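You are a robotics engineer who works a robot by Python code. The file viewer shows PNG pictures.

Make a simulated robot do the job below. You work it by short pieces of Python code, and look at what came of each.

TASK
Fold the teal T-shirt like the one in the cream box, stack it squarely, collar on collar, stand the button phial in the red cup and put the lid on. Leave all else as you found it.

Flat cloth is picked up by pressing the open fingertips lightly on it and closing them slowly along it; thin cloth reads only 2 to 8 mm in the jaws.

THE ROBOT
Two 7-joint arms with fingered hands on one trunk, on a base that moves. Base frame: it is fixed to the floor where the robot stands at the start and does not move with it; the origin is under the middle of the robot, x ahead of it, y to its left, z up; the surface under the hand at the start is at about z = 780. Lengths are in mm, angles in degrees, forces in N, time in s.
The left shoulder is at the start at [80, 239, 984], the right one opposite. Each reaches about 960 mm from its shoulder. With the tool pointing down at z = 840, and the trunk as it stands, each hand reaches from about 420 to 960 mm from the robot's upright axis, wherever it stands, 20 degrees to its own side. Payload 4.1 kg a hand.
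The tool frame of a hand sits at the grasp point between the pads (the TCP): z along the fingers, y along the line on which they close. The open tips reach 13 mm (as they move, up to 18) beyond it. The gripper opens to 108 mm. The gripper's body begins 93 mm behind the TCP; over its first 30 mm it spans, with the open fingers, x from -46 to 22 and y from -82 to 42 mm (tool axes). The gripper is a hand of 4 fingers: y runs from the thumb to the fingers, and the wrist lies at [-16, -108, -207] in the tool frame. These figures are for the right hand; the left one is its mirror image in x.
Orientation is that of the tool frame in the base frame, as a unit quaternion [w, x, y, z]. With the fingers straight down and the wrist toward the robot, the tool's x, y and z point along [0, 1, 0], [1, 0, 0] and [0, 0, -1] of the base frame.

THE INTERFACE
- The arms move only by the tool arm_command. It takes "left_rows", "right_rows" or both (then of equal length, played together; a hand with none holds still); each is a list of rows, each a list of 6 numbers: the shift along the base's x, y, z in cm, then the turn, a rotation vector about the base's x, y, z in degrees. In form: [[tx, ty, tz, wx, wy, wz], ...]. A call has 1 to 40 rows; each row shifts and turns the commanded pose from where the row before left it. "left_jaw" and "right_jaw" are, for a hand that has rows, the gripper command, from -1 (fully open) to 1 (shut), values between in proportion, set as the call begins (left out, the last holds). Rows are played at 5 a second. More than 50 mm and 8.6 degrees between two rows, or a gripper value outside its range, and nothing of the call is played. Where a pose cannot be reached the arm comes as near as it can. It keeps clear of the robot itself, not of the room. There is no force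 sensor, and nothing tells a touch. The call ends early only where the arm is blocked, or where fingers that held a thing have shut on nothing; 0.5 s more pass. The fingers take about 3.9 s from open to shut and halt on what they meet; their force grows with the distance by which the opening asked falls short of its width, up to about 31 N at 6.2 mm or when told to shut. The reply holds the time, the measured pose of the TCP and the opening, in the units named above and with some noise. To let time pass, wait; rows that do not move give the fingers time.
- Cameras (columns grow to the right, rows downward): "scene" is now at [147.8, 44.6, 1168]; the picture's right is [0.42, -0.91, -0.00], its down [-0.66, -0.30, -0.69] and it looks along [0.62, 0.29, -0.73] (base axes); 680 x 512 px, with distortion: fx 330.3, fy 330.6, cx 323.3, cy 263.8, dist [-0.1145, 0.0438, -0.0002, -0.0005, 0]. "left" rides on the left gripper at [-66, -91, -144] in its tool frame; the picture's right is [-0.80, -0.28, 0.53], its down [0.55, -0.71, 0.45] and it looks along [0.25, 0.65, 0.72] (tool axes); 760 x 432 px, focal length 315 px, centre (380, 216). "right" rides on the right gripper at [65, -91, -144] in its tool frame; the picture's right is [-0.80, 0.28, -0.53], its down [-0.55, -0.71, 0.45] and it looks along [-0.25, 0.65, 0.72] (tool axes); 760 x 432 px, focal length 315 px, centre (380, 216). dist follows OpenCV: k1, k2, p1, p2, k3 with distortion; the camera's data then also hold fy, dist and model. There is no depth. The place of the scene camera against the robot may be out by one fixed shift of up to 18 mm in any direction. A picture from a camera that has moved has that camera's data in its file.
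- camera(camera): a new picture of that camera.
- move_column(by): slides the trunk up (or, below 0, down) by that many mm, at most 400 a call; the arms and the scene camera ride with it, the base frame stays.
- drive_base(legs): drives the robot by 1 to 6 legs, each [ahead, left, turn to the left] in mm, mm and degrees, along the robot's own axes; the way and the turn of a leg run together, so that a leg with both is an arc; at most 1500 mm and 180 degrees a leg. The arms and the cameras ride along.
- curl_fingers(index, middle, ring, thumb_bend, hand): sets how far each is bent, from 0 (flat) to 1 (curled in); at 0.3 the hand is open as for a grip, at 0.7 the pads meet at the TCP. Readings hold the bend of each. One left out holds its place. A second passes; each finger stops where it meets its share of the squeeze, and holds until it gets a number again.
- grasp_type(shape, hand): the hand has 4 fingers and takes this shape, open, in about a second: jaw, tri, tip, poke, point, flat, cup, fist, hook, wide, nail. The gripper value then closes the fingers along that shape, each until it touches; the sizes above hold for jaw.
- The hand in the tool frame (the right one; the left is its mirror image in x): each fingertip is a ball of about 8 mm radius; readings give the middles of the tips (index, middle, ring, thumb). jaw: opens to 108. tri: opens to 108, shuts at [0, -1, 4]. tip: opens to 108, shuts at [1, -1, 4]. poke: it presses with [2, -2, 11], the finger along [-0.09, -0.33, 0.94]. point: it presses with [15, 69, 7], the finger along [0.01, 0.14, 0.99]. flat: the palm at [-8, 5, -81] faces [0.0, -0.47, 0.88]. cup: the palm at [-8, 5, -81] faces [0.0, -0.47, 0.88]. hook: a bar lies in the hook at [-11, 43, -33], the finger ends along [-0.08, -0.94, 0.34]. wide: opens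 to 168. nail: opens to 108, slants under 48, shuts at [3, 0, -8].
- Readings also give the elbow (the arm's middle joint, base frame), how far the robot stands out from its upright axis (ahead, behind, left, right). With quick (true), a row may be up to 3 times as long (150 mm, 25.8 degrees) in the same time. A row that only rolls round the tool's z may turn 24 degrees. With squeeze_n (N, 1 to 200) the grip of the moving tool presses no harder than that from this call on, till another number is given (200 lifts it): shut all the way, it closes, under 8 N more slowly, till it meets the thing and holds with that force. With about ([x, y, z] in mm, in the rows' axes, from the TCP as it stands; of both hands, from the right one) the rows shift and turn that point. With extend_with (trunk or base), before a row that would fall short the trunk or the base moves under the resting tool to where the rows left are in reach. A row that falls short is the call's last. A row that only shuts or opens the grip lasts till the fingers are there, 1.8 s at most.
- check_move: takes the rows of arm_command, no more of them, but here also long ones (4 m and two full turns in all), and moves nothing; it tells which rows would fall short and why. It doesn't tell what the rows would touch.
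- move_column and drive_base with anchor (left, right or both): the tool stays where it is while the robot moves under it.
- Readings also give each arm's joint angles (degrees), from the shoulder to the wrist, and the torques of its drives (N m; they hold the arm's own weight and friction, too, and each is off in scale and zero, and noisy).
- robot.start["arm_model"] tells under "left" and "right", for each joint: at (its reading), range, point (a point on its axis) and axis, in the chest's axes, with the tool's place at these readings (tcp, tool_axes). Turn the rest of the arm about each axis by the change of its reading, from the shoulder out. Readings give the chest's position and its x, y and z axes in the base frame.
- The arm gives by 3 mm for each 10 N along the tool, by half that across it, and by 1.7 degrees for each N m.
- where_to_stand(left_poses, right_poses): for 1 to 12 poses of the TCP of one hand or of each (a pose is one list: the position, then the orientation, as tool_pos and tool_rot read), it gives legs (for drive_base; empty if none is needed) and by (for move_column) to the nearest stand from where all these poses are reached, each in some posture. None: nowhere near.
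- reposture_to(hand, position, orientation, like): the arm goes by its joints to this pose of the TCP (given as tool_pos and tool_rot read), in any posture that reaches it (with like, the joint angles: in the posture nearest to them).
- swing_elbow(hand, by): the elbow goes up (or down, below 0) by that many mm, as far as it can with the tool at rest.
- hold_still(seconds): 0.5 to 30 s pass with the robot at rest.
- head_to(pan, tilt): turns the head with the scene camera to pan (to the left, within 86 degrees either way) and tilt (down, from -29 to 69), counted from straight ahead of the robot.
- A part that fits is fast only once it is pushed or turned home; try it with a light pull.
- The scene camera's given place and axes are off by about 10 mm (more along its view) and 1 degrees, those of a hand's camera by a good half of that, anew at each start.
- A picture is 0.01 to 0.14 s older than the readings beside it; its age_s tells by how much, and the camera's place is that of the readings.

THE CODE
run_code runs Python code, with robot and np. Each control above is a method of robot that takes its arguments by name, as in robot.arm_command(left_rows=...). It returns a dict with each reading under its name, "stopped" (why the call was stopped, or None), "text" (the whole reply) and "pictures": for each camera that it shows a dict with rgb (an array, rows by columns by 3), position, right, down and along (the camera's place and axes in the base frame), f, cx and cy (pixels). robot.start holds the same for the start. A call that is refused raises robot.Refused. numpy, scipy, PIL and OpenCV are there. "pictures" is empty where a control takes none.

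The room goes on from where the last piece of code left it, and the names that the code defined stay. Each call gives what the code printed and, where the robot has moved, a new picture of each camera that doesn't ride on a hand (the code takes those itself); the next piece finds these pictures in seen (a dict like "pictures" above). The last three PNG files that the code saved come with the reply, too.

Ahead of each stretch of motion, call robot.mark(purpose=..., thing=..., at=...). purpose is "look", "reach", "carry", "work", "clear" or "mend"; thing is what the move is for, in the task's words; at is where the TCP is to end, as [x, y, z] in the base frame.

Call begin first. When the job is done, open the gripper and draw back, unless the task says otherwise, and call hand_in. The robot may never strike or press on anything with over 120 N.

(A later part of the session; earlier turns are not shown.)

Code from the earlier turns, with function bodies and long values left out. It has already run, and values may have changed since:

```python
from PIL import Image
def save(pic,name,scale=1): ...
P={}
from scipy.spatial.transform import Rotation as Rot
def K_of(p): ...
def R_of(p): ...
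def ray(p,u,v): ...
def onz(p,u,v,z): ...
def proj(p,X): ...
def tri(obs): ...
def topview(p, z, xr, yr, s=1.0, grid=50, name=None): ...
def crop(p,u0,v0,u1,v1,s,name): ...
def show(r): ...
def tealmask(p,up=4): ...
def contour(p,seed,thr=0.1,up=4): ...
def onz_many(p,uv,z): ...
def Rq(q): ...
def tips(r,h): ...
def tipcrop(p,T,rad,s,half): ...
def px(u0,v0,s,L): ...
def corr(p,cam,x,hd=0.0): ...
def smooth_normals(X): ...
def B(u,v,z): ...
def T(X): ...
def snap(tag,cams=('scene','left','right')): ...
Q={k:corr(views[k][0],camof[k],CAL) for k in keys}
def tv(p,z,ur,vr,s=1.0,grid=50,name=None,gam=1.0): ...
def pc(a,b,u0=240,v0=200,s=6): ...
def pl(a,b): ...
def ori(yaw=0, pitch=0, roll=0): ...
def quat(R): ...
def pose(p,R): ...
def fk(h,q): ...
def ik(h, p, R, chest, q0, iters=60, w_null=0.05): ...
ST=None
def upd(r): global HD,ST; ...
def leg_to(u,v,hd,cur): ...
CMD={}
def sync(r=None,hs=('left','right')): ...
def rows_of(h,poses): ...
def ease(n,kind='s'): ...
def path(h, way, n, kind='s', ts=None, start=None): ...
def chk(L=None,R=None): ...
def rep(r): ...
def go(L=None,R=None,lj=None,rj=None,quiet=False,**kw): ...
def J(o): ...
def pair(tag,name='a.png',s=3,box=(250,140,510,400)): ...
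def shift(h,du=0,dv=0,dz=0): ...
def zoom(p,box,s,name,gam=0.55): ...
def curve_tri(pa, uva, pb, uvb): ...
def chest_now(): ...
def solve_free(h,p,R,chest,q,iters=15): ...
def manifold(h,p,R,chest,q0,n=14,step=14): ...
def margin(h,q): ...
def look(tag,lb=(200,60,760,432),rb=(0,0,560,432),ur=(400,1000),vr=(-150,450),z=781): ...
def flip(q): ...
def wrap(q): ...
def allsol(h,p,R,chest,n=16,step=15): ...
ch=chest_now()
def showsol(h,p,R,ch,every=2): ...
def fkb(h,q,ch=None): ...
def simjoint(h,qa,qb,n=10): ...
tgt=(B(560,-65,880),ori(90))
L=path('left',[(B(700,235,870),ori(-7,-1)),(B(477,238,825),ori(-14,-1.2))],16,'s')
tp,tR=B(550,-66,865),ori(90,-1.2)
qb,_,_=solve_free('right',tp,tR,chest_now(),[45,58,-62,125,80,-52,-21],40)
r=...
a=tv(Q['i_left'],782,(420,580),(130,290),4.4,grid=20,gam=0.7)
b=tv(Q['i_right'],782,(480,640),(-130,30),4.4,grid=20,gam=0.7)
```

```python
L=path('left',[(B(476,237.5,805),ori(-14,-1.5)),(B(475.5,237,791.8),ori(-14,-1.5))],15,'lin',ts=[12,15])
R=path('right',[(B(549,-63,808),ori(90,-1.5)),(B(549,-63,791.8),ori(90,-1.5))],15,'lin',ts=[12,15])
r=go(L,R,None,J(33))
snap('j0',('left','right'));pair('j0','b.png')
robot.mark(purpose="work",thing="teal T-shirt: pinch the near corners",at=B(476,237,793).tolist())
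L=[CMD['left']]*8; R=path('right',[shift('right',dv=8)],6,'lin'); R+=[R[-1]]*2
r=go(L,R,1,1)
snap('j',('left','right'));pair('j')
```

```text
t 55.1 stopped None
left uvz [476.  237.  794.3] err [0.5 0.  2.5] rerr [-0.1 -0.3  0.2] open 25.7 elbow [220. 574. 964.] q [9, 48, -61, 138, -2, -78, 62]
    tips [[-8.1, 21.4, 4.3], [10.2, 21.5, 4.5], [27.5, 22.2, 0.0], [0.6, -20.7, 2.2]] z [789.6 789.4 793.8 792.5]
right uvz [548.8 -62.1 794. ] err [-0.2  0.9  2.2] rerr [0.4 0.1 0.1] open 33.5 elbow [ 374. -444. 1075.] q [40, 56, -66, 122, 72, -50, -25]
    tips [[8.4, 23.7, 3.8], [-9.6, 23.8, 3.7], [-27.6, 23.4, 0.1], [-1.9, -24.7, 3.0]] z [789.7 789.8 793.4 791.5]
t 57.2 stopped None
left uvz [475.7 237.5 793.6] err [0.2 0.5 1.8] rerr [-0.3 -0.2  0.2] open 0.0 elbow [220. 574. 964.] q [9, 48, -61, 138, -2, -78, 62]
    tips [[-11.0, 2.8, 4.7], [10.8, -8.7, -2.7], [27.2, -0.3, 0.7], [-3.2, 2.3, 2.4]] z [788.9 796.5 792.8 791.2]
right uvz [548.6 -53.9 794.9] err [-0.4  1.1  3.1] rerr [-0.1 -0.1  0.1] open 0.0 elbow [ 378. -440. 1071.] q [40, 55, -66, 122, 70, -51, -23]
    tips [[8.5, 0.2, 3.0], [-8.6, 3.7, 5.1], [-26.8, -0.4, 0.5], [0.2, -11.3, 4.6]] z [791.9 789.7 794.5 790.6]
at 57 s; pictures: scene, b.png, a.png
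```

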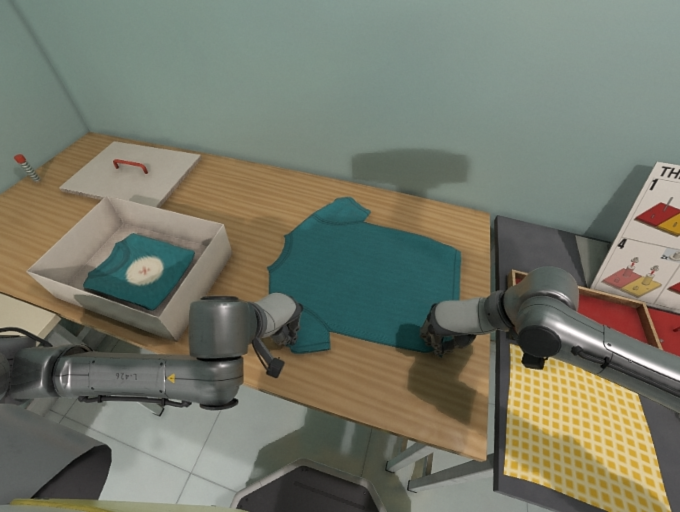

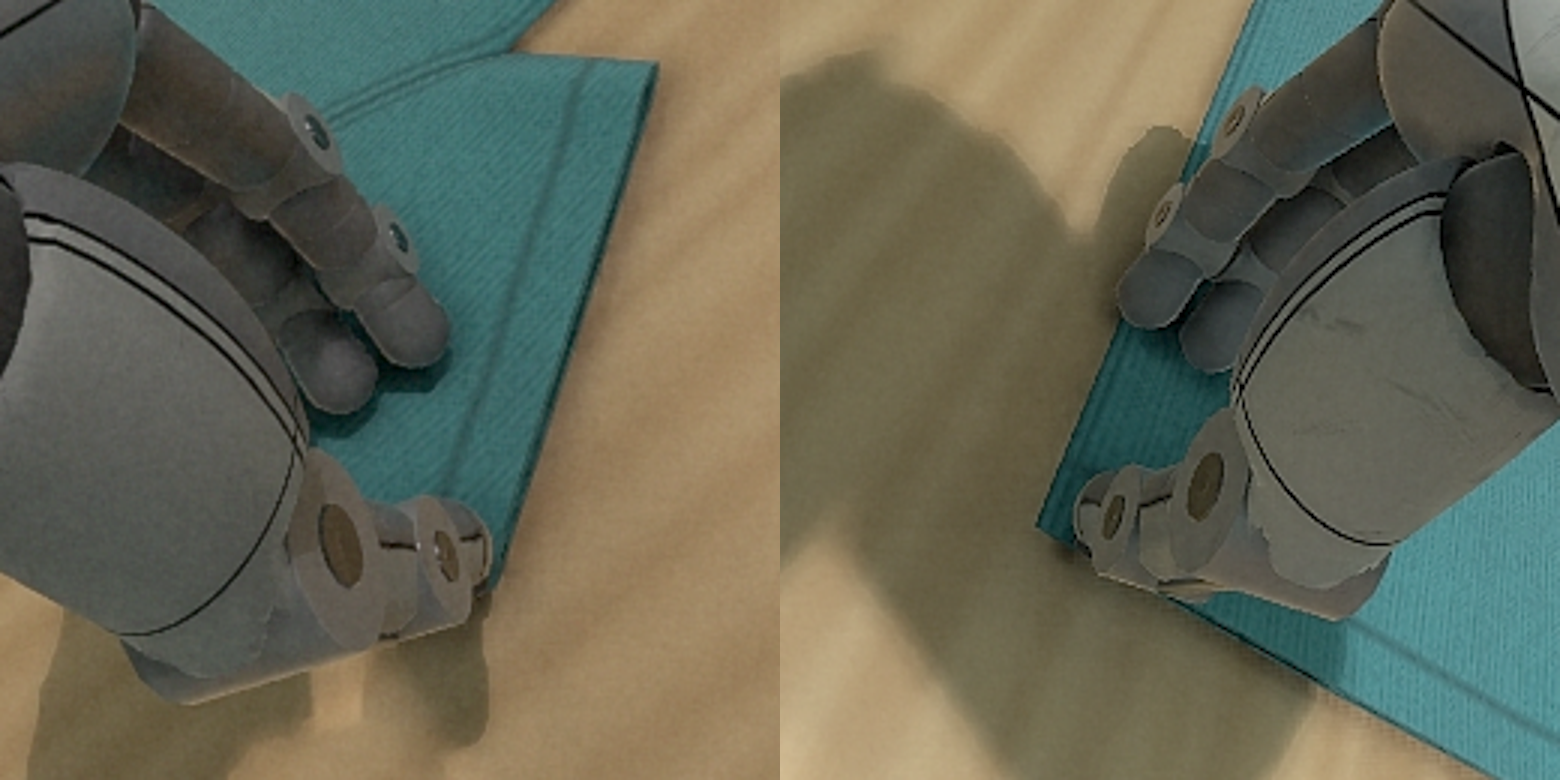

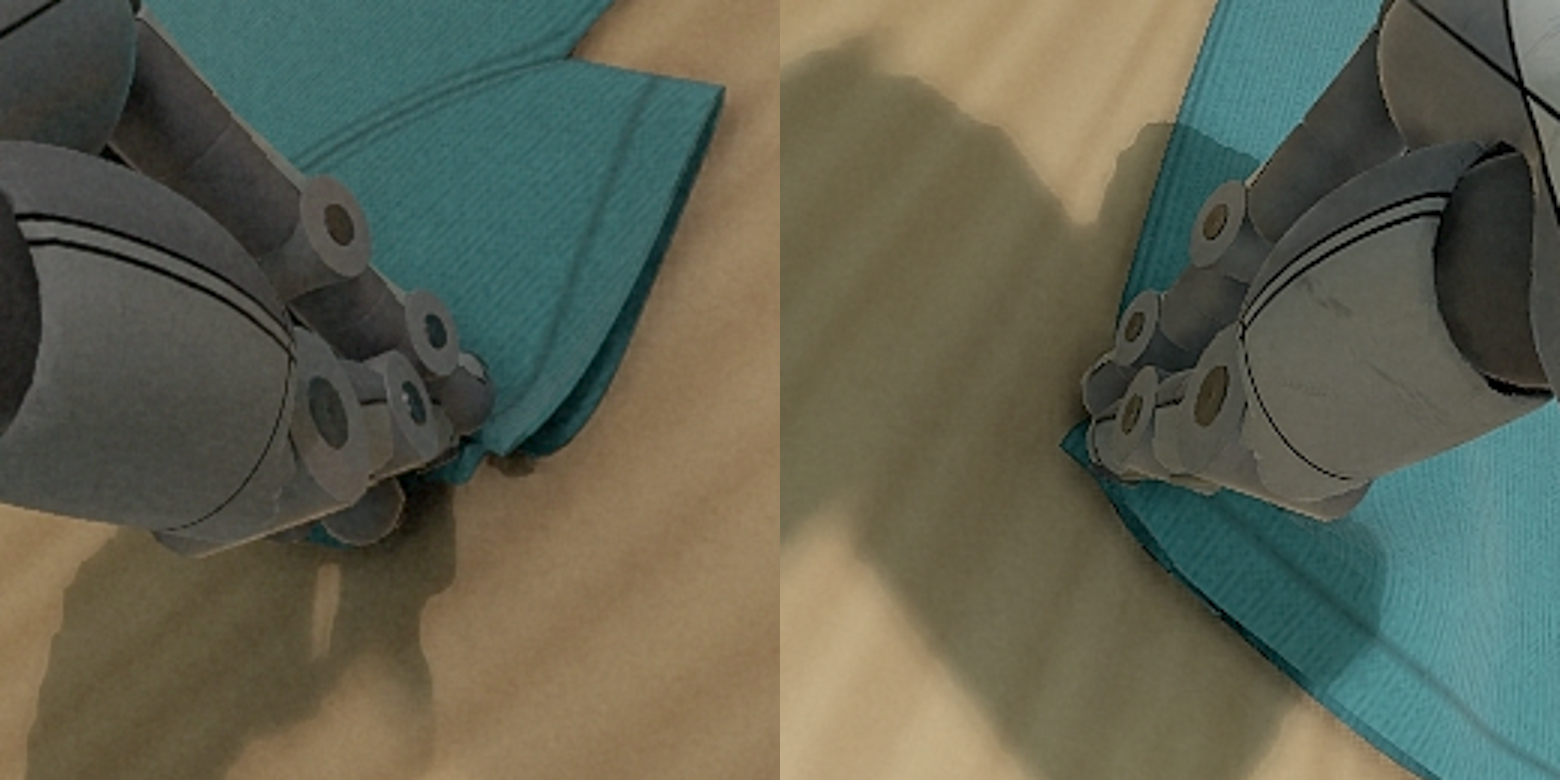

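```python
robot.mark(purpose="mend",thing="teal T-shirt: draw it nearer to unroll the tucked corners",at=B(436,238,806).tolist())
L=path('left',[(B(466,238,801),ori(-14,-8)),(B(436,239,806),ori(-12,-20))],9,'s')
R=path('right',[(B(539,-57,801),ori(90,-1.5)),(B(500,-60,806),ori(90,0))],9,'s')
c=chk(L,R)
if 'every row' in c['text']:
    r=go(L,R); look('k',ur=(350,1000))
```

```text
left_rows 9 max step 0.68 2.89
right_rows 9 max step 0.79 0.31
every row is in reach
left fingertips at the last pose, as now bent (base frame): [[401.0, 286.0, 800.0], [393.0, 308.0, 811.0], [401.0, 324.0, 805.0], [400.0, 294.0, 804.0]]
right fingertips at the last pose, as now bent (base frame): [[497.0, 8.0, 803.0], [510.0, 14.0, 801.0], [530.0, 12.0, 805.0], [504.0, 1.0, 802.0]]
t 59.8 stopped None
left uvz [436.7 239.4 806.6] err [0.7 0.4 0.6] rerr [-0.2 -0.2 -0.1] open 0.0 elbow [263. 563. 967.] q [16, 47, -58, 143, 22, -96, 64]
    tips [[-11.0, 2.2, 5.1], [10.6, -3.6, 0.5], [27.0, 4.3, 1.6], [-1.8, -5.6, 2.5]] z [801.1 807.3 803.6 806.1]
right uvz [500.1 -60.  806.1] err [0.1 0.  0.1] rerr [ 0.1 -0.  -0.1] open 0.0 elbow [ 347. -463. 1073.] q [35, 59, -65, 130, 65, -50, -19]
    tips [[8.5, 0.2, 3.0], [-6.6, 4.8, 5.7], [-26.8, -0.4, 0.5], [0.6, -5.9, 4.2]] z [803.1 800.4 805.6 801.9]
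at 60 s; pictures: scene, a.png, b.png, c.png
```

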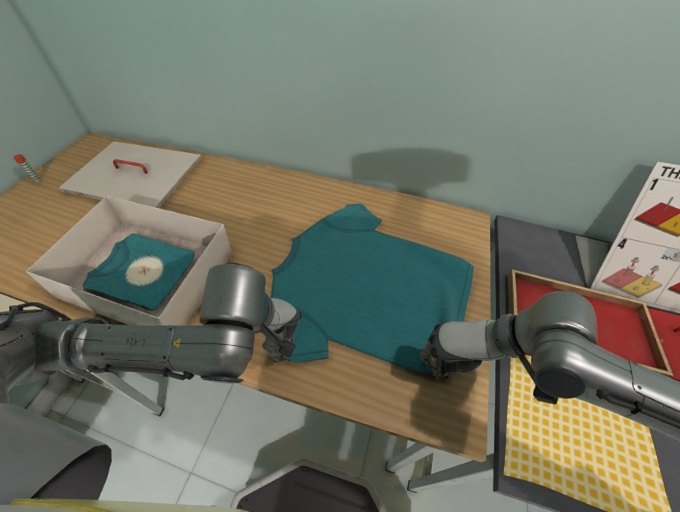

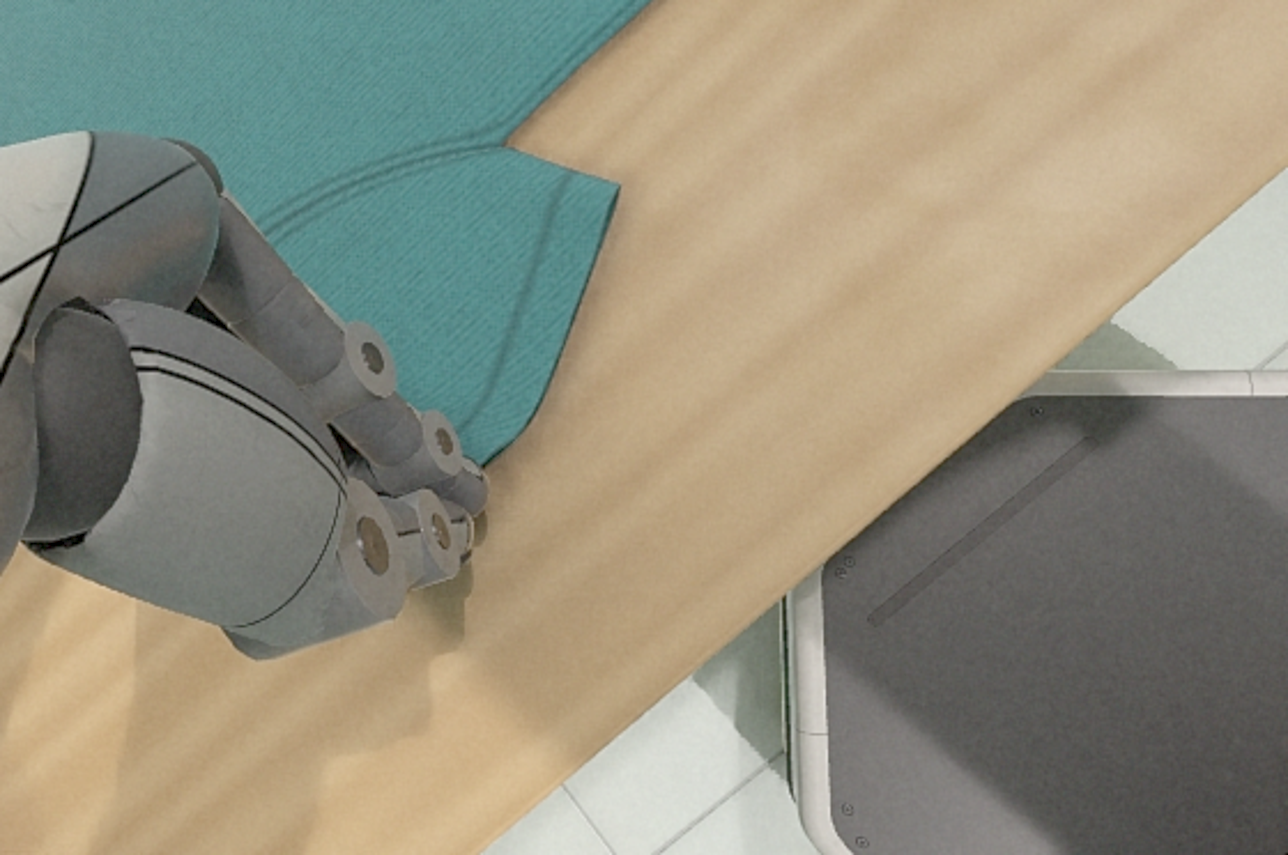

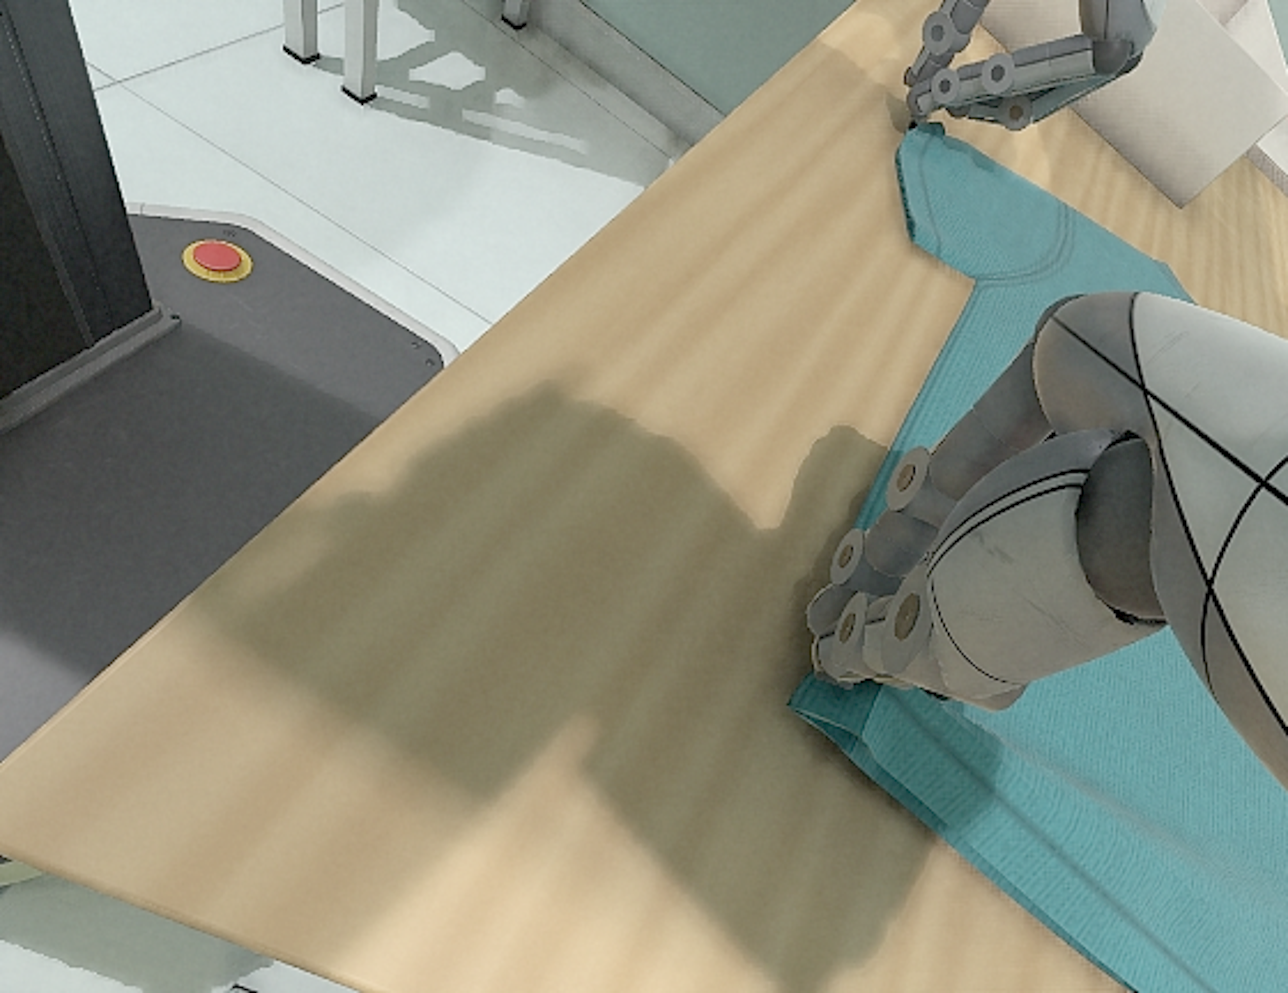

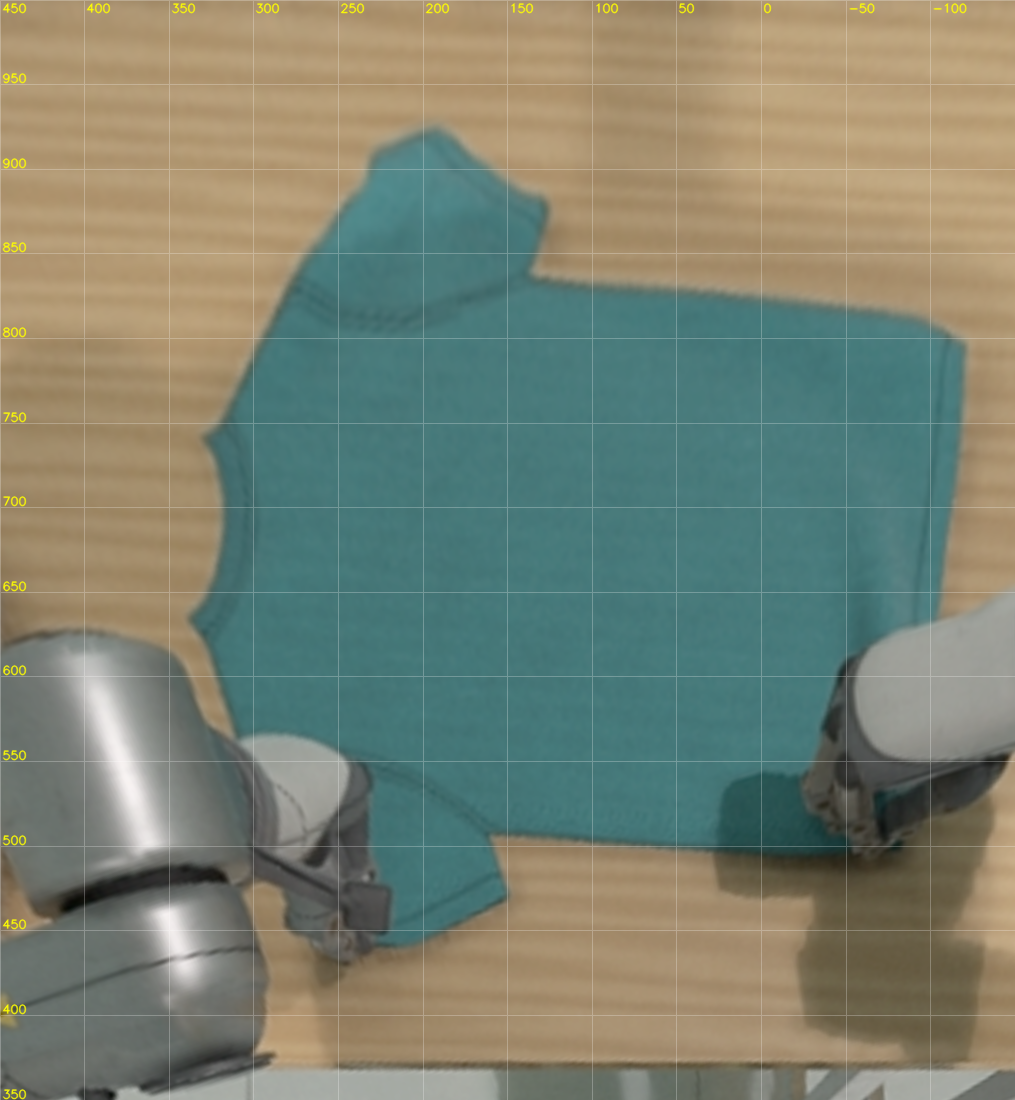

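```python
robot.mark(purpose="mend",thing="teal T-shirt: grip the near sleeve tip anew",at=B(465,232,793).tolist())
L=path('left',[(B(445,238,825),ori(-12,-16)),(B(468,232,830),ori(-14,-6))],8,'s')
r=go(L,None,J(40),None)
snap('l')
zoom(Q['l_right'],(330,0,550,150),6,'b.png',0.7); zoom(Q['l_left'],(300,80,560,400),3.5,'a.png',0.6)
tv(Q['l_left'],783,(390,550),(130,290),6,grid=20,gam=0.7,name='c.png')
```

```text
t 61.9 stopped None
left uvz [468.2 232.1 830. ] err [0.2 0.1 0. ] rerr [-0.   0.3 -0.2] open 38.2 elbow [204. 524. 919.] q [5, 38, -48, 143, 6, -93, 48]
    tips [[-8.8, 27.2, 4.8], [9.7, 28.1, 5.0], [28.1, 28.4, 1.0], [1.3, -27.8, 2.9]] z [822.3 822.  825.9 830.1]
right uvz [500.3 -60.  806.1] err [0.3 0.  0.1] rerr [ 0.1 -0.  -0.1] open 0.0 elbow [ 347. -463. 1073.] q [35, 59, -65, 130, 65, -50, -19]
    tips [[8.5, 0.2, 3.0], [-6.6, 4.8, 5.7], [-26.8, -0.4, 0.5], [0.6, -5.9, 4.2]] z [803.1 800.4 805.6 801.9]
at 62 s; pictures: scene, b.png, a.png, c.png
```

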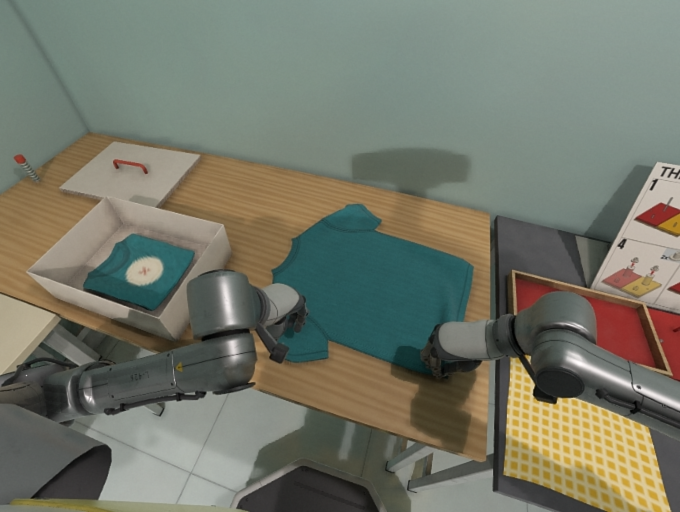

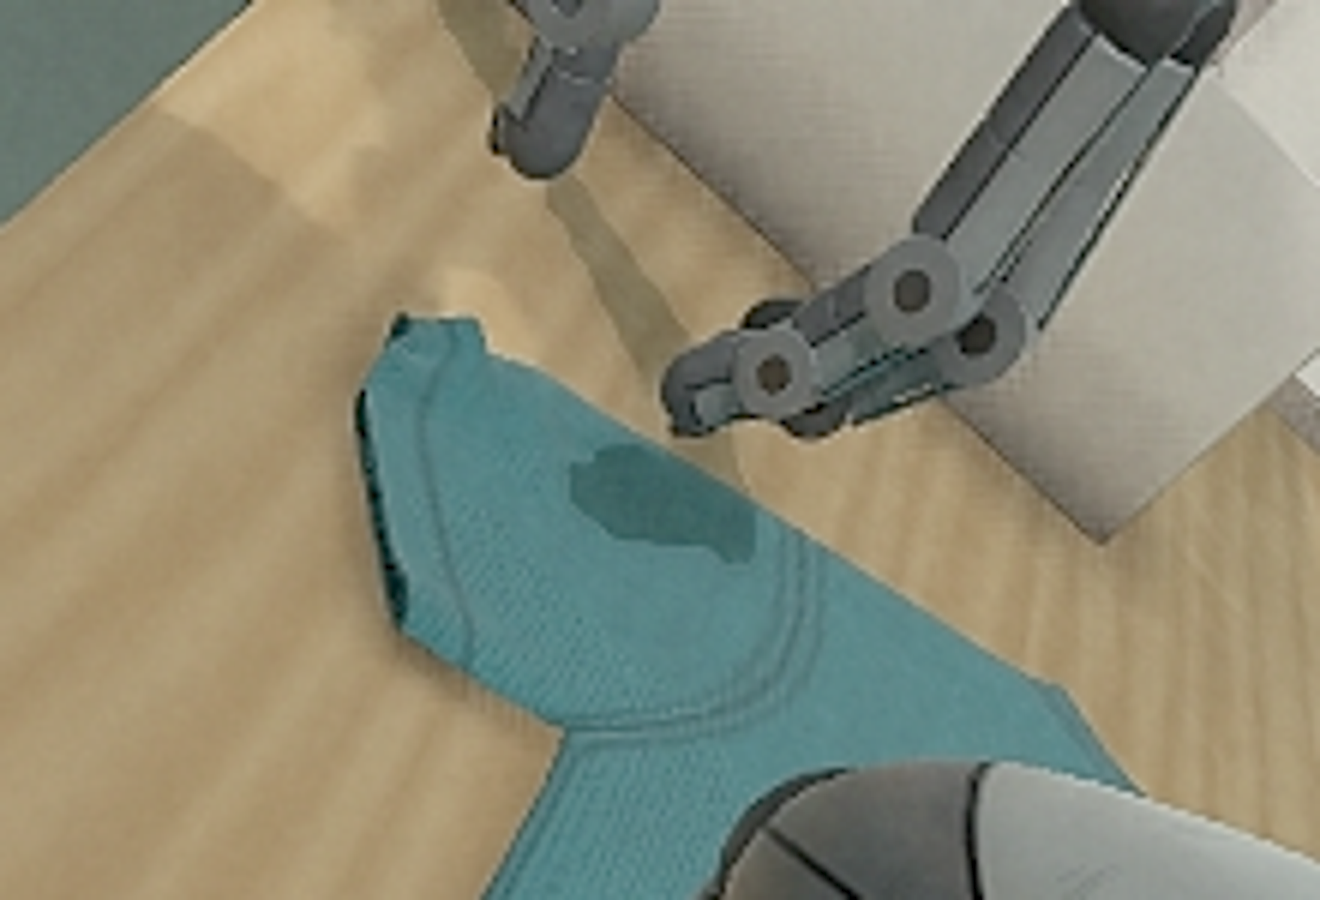

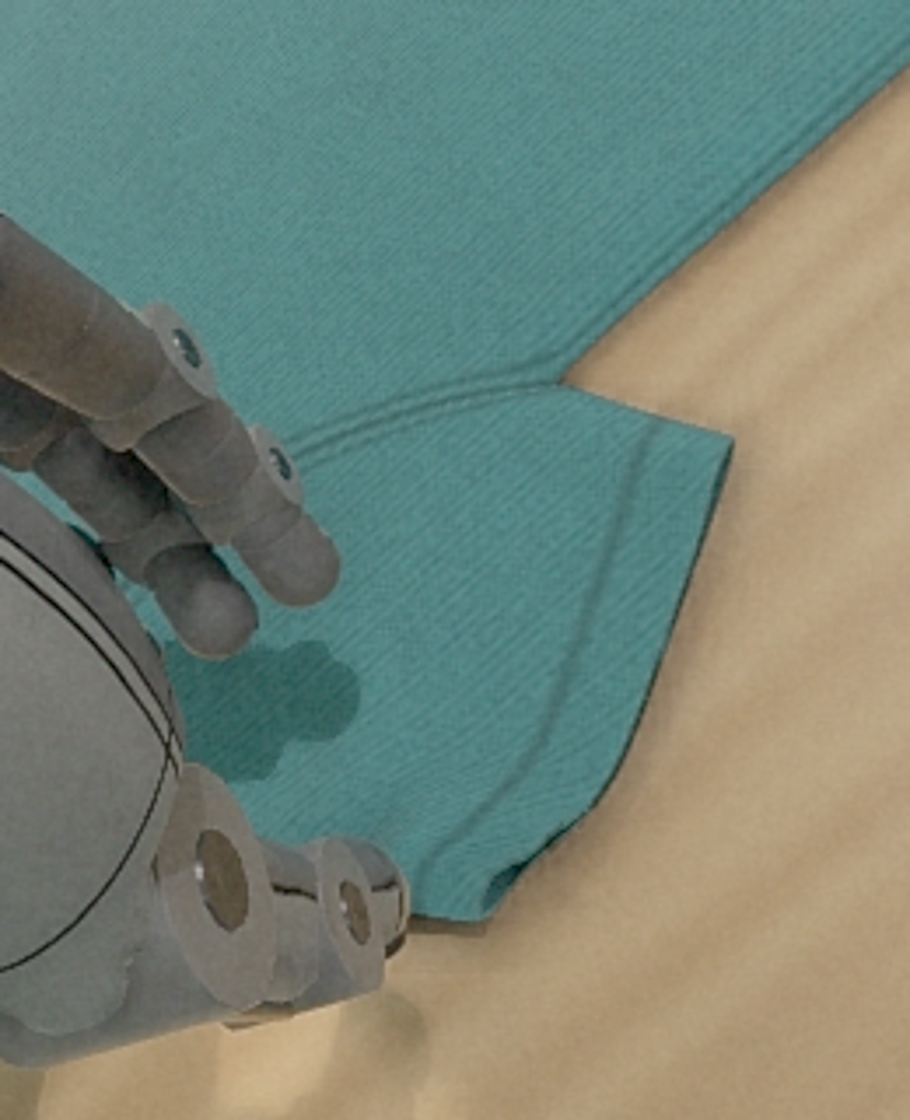

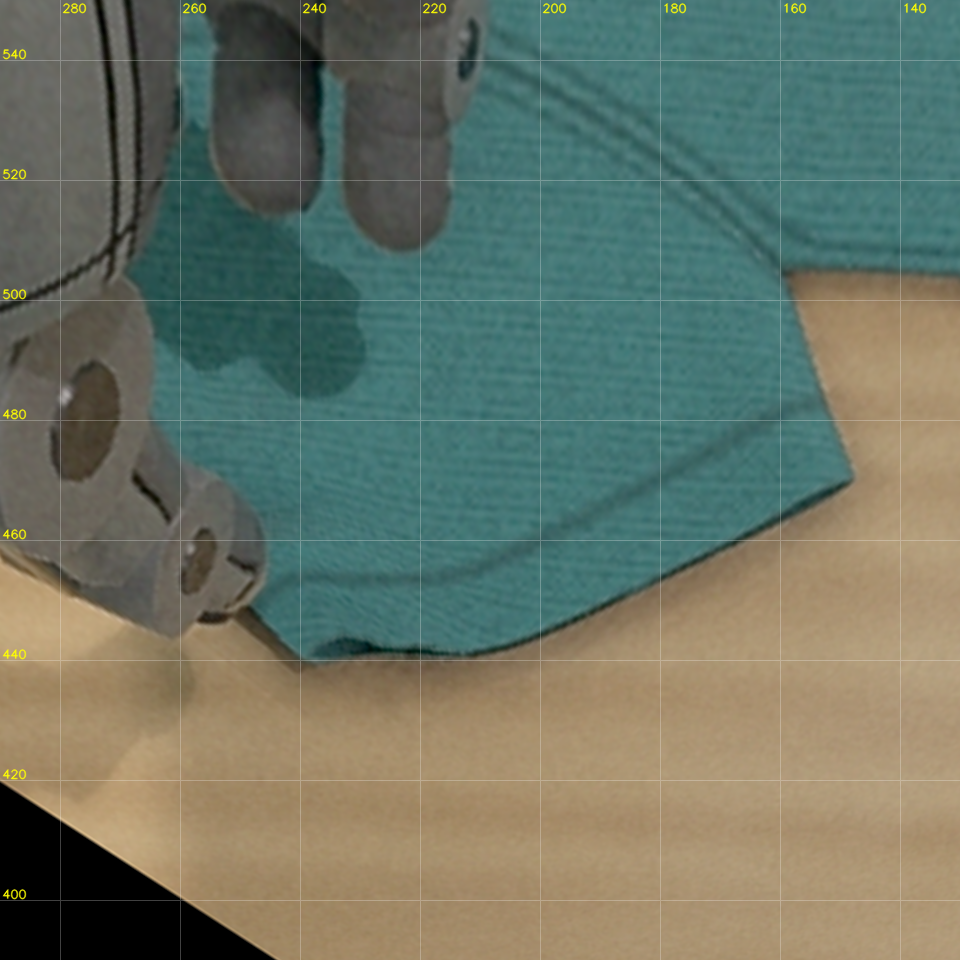

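```python
def pz(box,s,a,b): return (box[0]+a/s-.5,box[1]+b/s-.5)
bl=(300,80);br=(330,0)
for n,(a,b) in dict(tip=((487,918),(403,315)),low=((734,438),(402,628)),pit=((560,383),(565,733)),bend=((597,803),(358,392))).items():
    X,res=tri([(Q['l_left'],*pz(bl,3.5,*a)),(Q['l_right'],*pz(br,6,*b))]); print(n,T(X),res)
tv(Q['l_scene'],782,(350,1000),(-150,450),1.7,name='c.png',gam=0.7)
```

```text
tip [439.7 237.7 785.2] [0.7 0.7]
low [470.  147.5 782.7] [0.3 0.3]
pit [506.5 158.7 780. ] [0.3 0.3]
bend [441.5 211.  779.9] [0.1 0.1]
at 62 s; pictures: c.png
```

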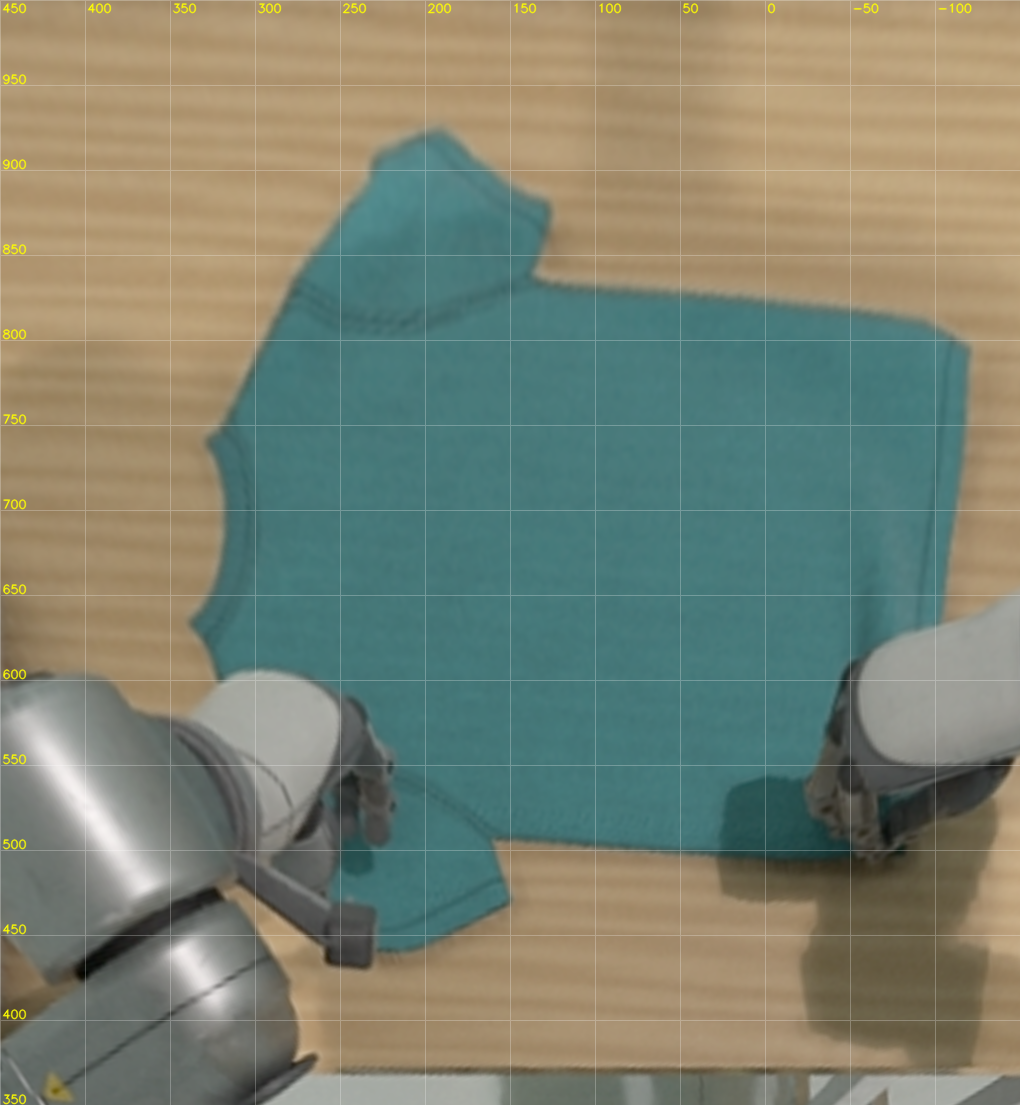

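```python
tv(Q['l_right'],782,(400,560),(140,320),6,grid=20,gam=0.7,name='c.png')
L=path('left',[(B(460,230,820),ori(-70,-2)),(B(459,229,792),ori(-85,-1.5))],14,'s')
c=chk(L,None)
ch=chest_now()
for name,p,R_ in [('pick',B(459,229,793),ori(-85)),('drag',B(430,229,800),ori(-85)),('rel',B(727,229,812),ori(-85,0,-25)),('rel0',B(727,229,812),ori(-85,0,0))]:
    print(name)
    q,e,pts=ik('left',p,R_,ch,ST['left_joint angles'],60); print(np.round(q),round(e,1),T(pts[3]).round())
```

```text
left_rows 14 max step 0.94 7.06
every row is in reach
left fingertips at the last pose, as now bent (base frame): [[421.0, 262.0, 787.0], [439.0, 265.0, 787.0], [457.0, 269.0, 791.0], [419.0, 318.0, 790.0]]
pick
[ 21.  61. -57. 135.  58. -52. -18.] 0.0 [ 276.  620. 1049.]
drag
[  3.  48. -36. 139.  57. -71. -27.] 0.0 [194. 577. 963.]
rel
[ 57.  30. -48.  52. 104. -86. -55.] 0.0 [ 495.  418. 1082.]
rel0
[ 47.  43. -51.  87.  89. -63. -47.] 0.0 [ 438.  508. 1064.]
at 62 s; pictures: scene, c.png
```

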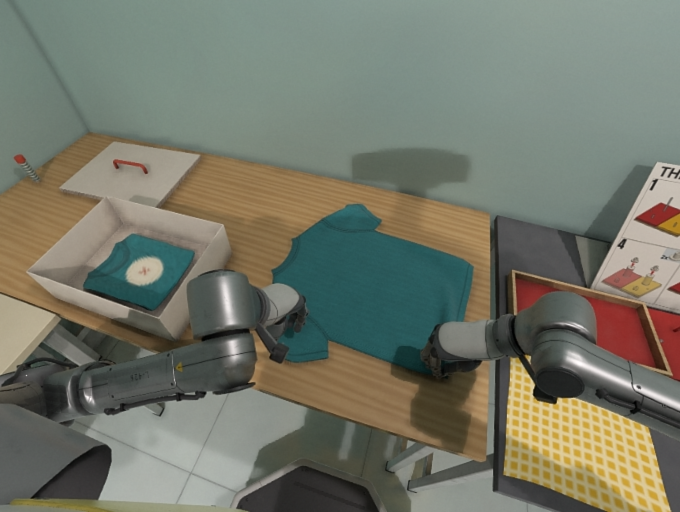

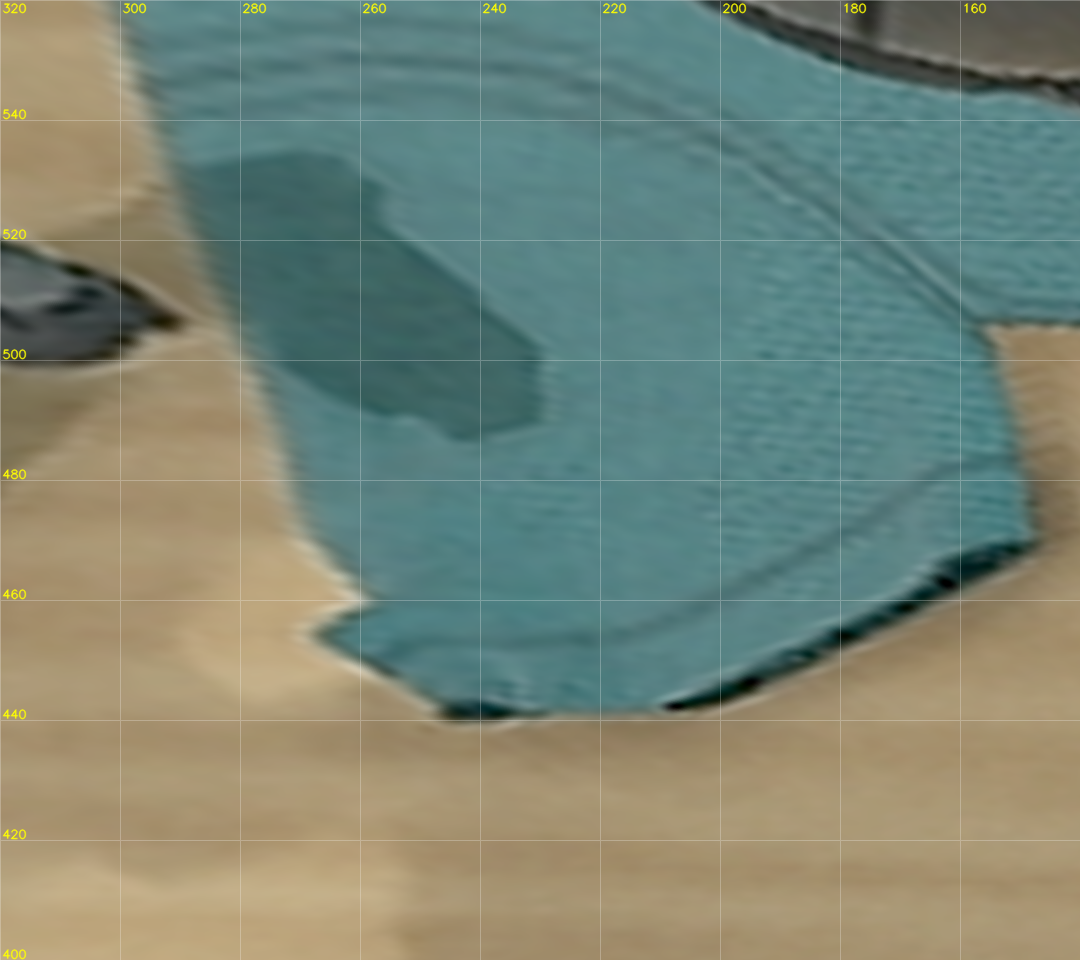

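```python
L=path('left',[(B(458,225,815),ori(-88,-2)),(B(457,223,791.6),ori(-90,-1.5))],16,'s',ts=[12,16])
c=chk(L,None)
r=go(L,None)
snap('m0',('left','right'))
r=go([CMD['left']]*9,None,1,None)
snap('m',('left','right'))
a=[]
for t in ('m0','m'):
    im=Image.fromarray(P[t+'_left']['rgb']).crop((290,160,530,400)).resize((720,720),Image.BICUBIC); a.append((255*(np.array(im)/255.)**0.6).astype(np.uint8))
Image.fromarray(np.hstack(a)).save('a.png')
zoom(Q['m_right'],(330,0,550,150),6,'b.png',0.7)
```

```text
left_rows 16 max step 0.6 8.6
every row is in reach
left fingertips at the last pose, as now bent (base frame): [[417.0, 256.0, 786.0], [436.0, 258.0, 786.0], [454.0, 260.0, 790.0], [420.0, 312.0, 790.0]]
t 65.6 stopped None
left uvz [457.5 222.  794.5] err [ 0.5 -1.   2.9] rerr [-0.7  0.1 -0.2] open 38.2 elbow [ 267.  602. 1013.] q [17, 55, -49, 135, 62, -62, -26]
    tips [[-7.4, 26.3, 4.7], [9.5, 27.3, 4.0], [28.1, 28.4, 1.0], [1.3, -27.8, 2.9]] z [789.4 790.1 793.1 792. ]
right uvz [500.  -60.1 806.4] err [-0.  -0.1  0.4] rerr [ 0.1 -0.  -0.1] open 0.0 elbow [ 347. -463. 1073.] q [35, 59, -65, 130, 65, -50, -19]
    tips [[8.5, 0.2, 3.0], [-6.6, 4.8, 5.7], [-26.8, -0.4, 0.5], [0.6, -5.9, 4.2]] z [803.4 800.7 805.9 802.2]
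t 70.1 stopped None
left uvz [457.5 222.3 794.9] err [ 0.5 -0.7  3.3] rerr [-0.5  0.  -0.2] open 0.0 elbow [ 267.  602. 1013.] q [17, 55, -49, 135, 62, -62, -25]
    tips [[-8.3, 7.5, 5.2], [9.8, 5.7, 4.7], [27.2, 1.1, 1.5], [-0.3, -7.7, 5.0]] z [789.6 790.1 793.4 790. ]
right uvz [500.  -60.1 806.6] err [-0.  -0.1  0.6] rerr [ 0.1 -0.  -0.1] open 0.0 elbow [ 347. -463. 1073.] q [35, 59, -65, 130, 65, -50, -19]
    tips [[8.5, 0.2, 3.0], [-6.6, 4.8, 5.7], [-26.8, -0.4, 0.5], [0.6, -5.9, 4.2]] z [803.6 800.9 806.1 802.4]
at 70 s; pictures: scene, a.png, b.png
```

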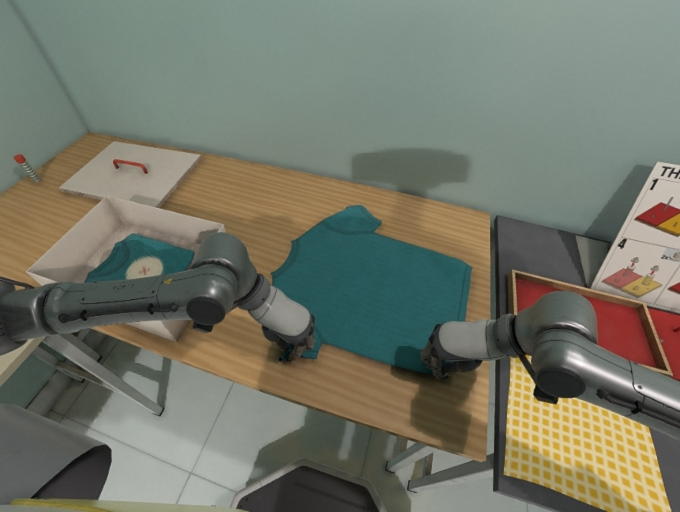

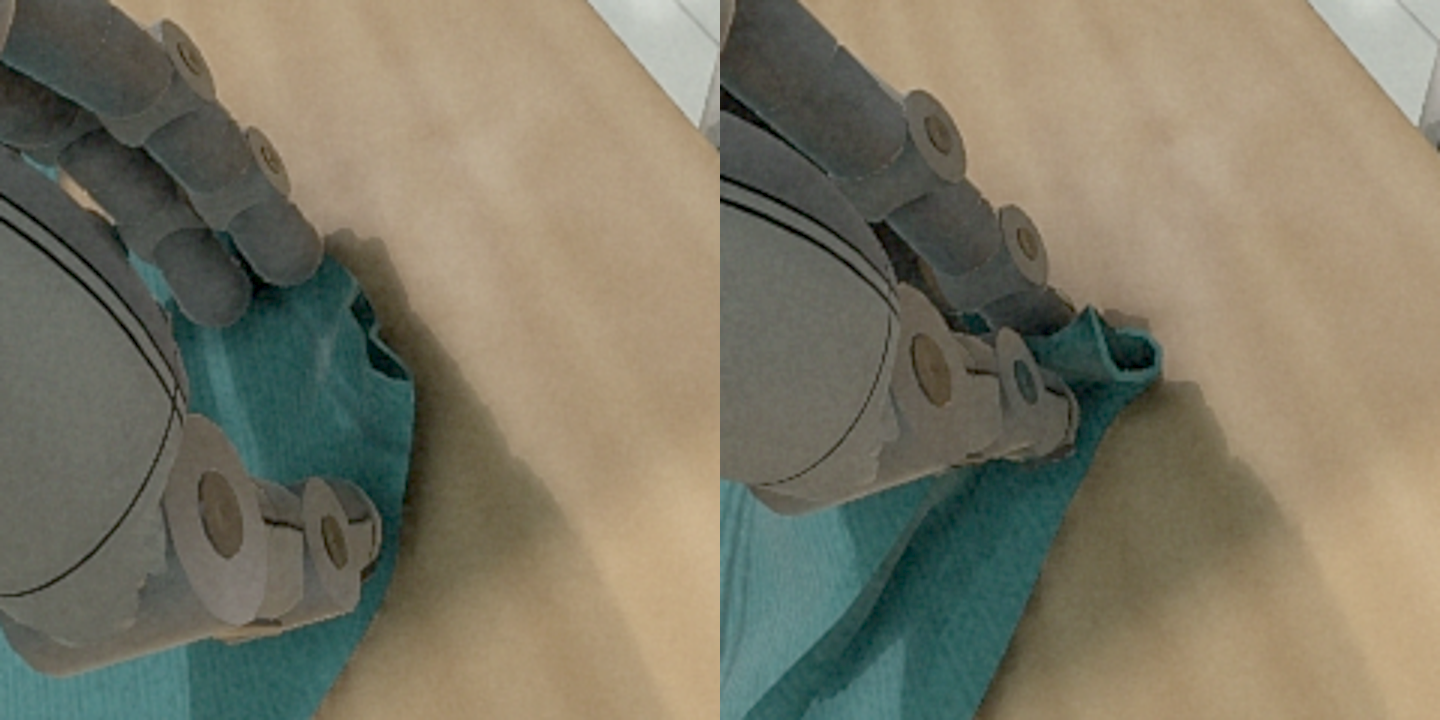

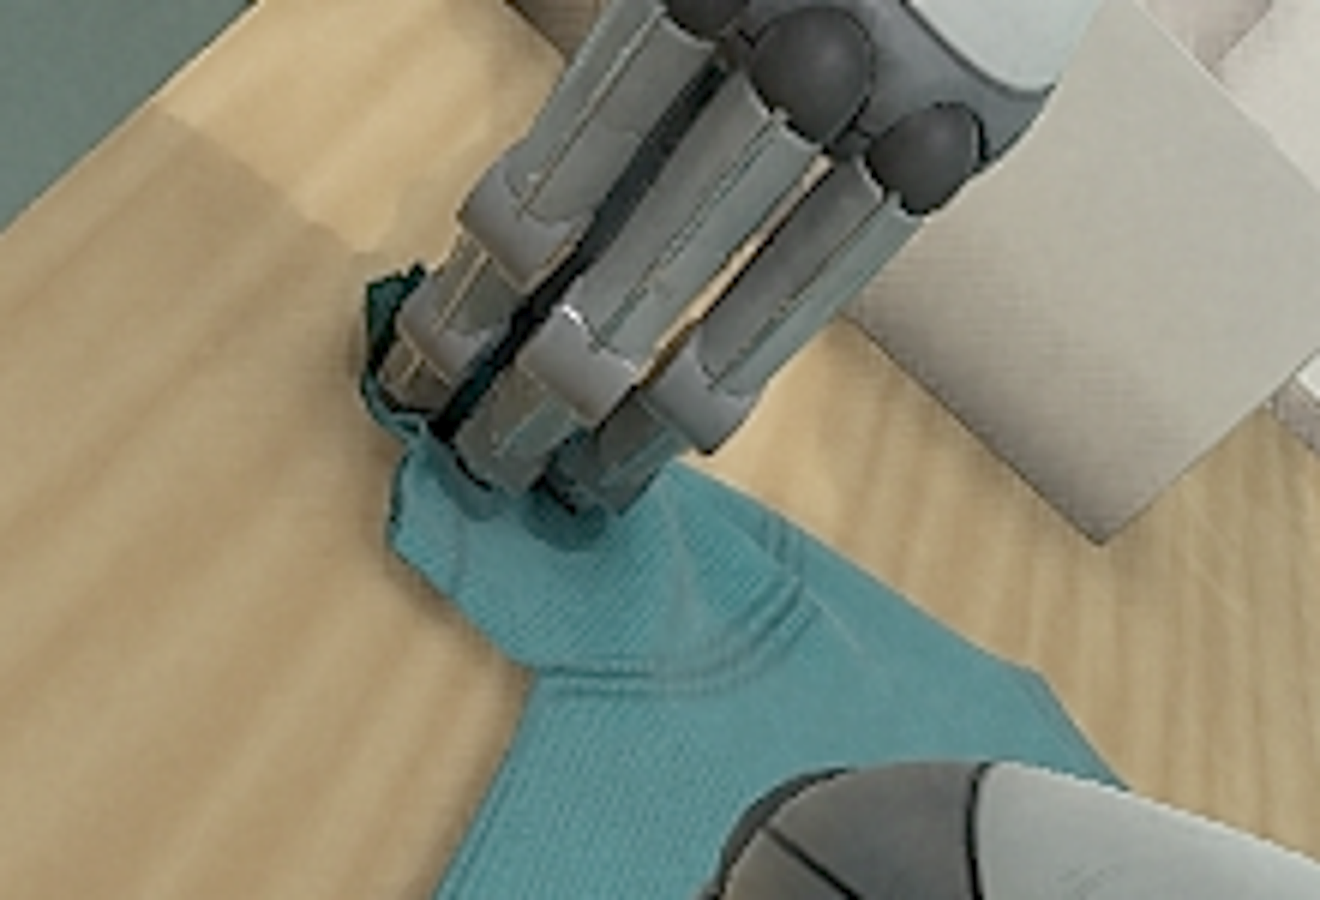

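```python
robot.mark(purpose="mend",thing="teal T-shirt: square it and unroll the far sleeve tip",at=B(412,228,803).tolist())
L=path('left',[(B(446,224,800),ori(-90,-1)),(B(412,228,803),ori(-90,0))],9,'s')
R=path('right',[(B(481,-58,803),ori(90,0))],9,'s')
c=chk(L,R)
if 'every row' in c['text']:
    r=go(L,R); look('n',ur=(350,1000))
```

```text
left_rows 9 max step 0.71 0.22
right_rows 9 max step 0.3 0.0
every row is in reach
left fingertips at the last pose, as now bent (base frame): [[369.0, 275.0, 798.0], [388.0, 278.0, 798.0], [404.0, 286.0, 802.0], [375.0, 291.0, 798.0]]
right fingertips at the last pose, as now bent (base frame): [[477.0, 7.0, 800.0], [491.0, 14.0, 798.0], [511.0, 12.0, 802.0], [485.0, 1.0, 799.0]]
t 72.7 stopped None
left uvz [411.8 228.3 803.1] err [-0.2  0.3  0.1] rerr [ 0.   0.3 -0.1] open 0.0 elbow [ 229.  617. 1018.] q [11, 58, -48, 142, 58, -61, -24]
    tips [[-9.7, 7.3, 4.3], [9.8, 5.7, 4.7], [27.2, 1.1, 1.5], [-1.3, -6.8, 5.6]] z [798.9 798.3 801.4 797.5]
right uvz [481.9 -57.8 803.6] err [0.9 0.2 0.6] rerr [ 0.1 -0.  -0.1] open 0.0 elbow [ 337. -465. 1067.] q [33, 59, -66, 133, 62, -50, -17]
    tips [[8.5, 0.2, 3.0], [-6.6, 4.8, 5.7], [-26.8, -0.4, 0.5], [0.6, -5.9, 4.2]] z [800.6 797.9 803.1 799.4]
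at 73 s; pictures: scene, a.png, b.png, c.png
```

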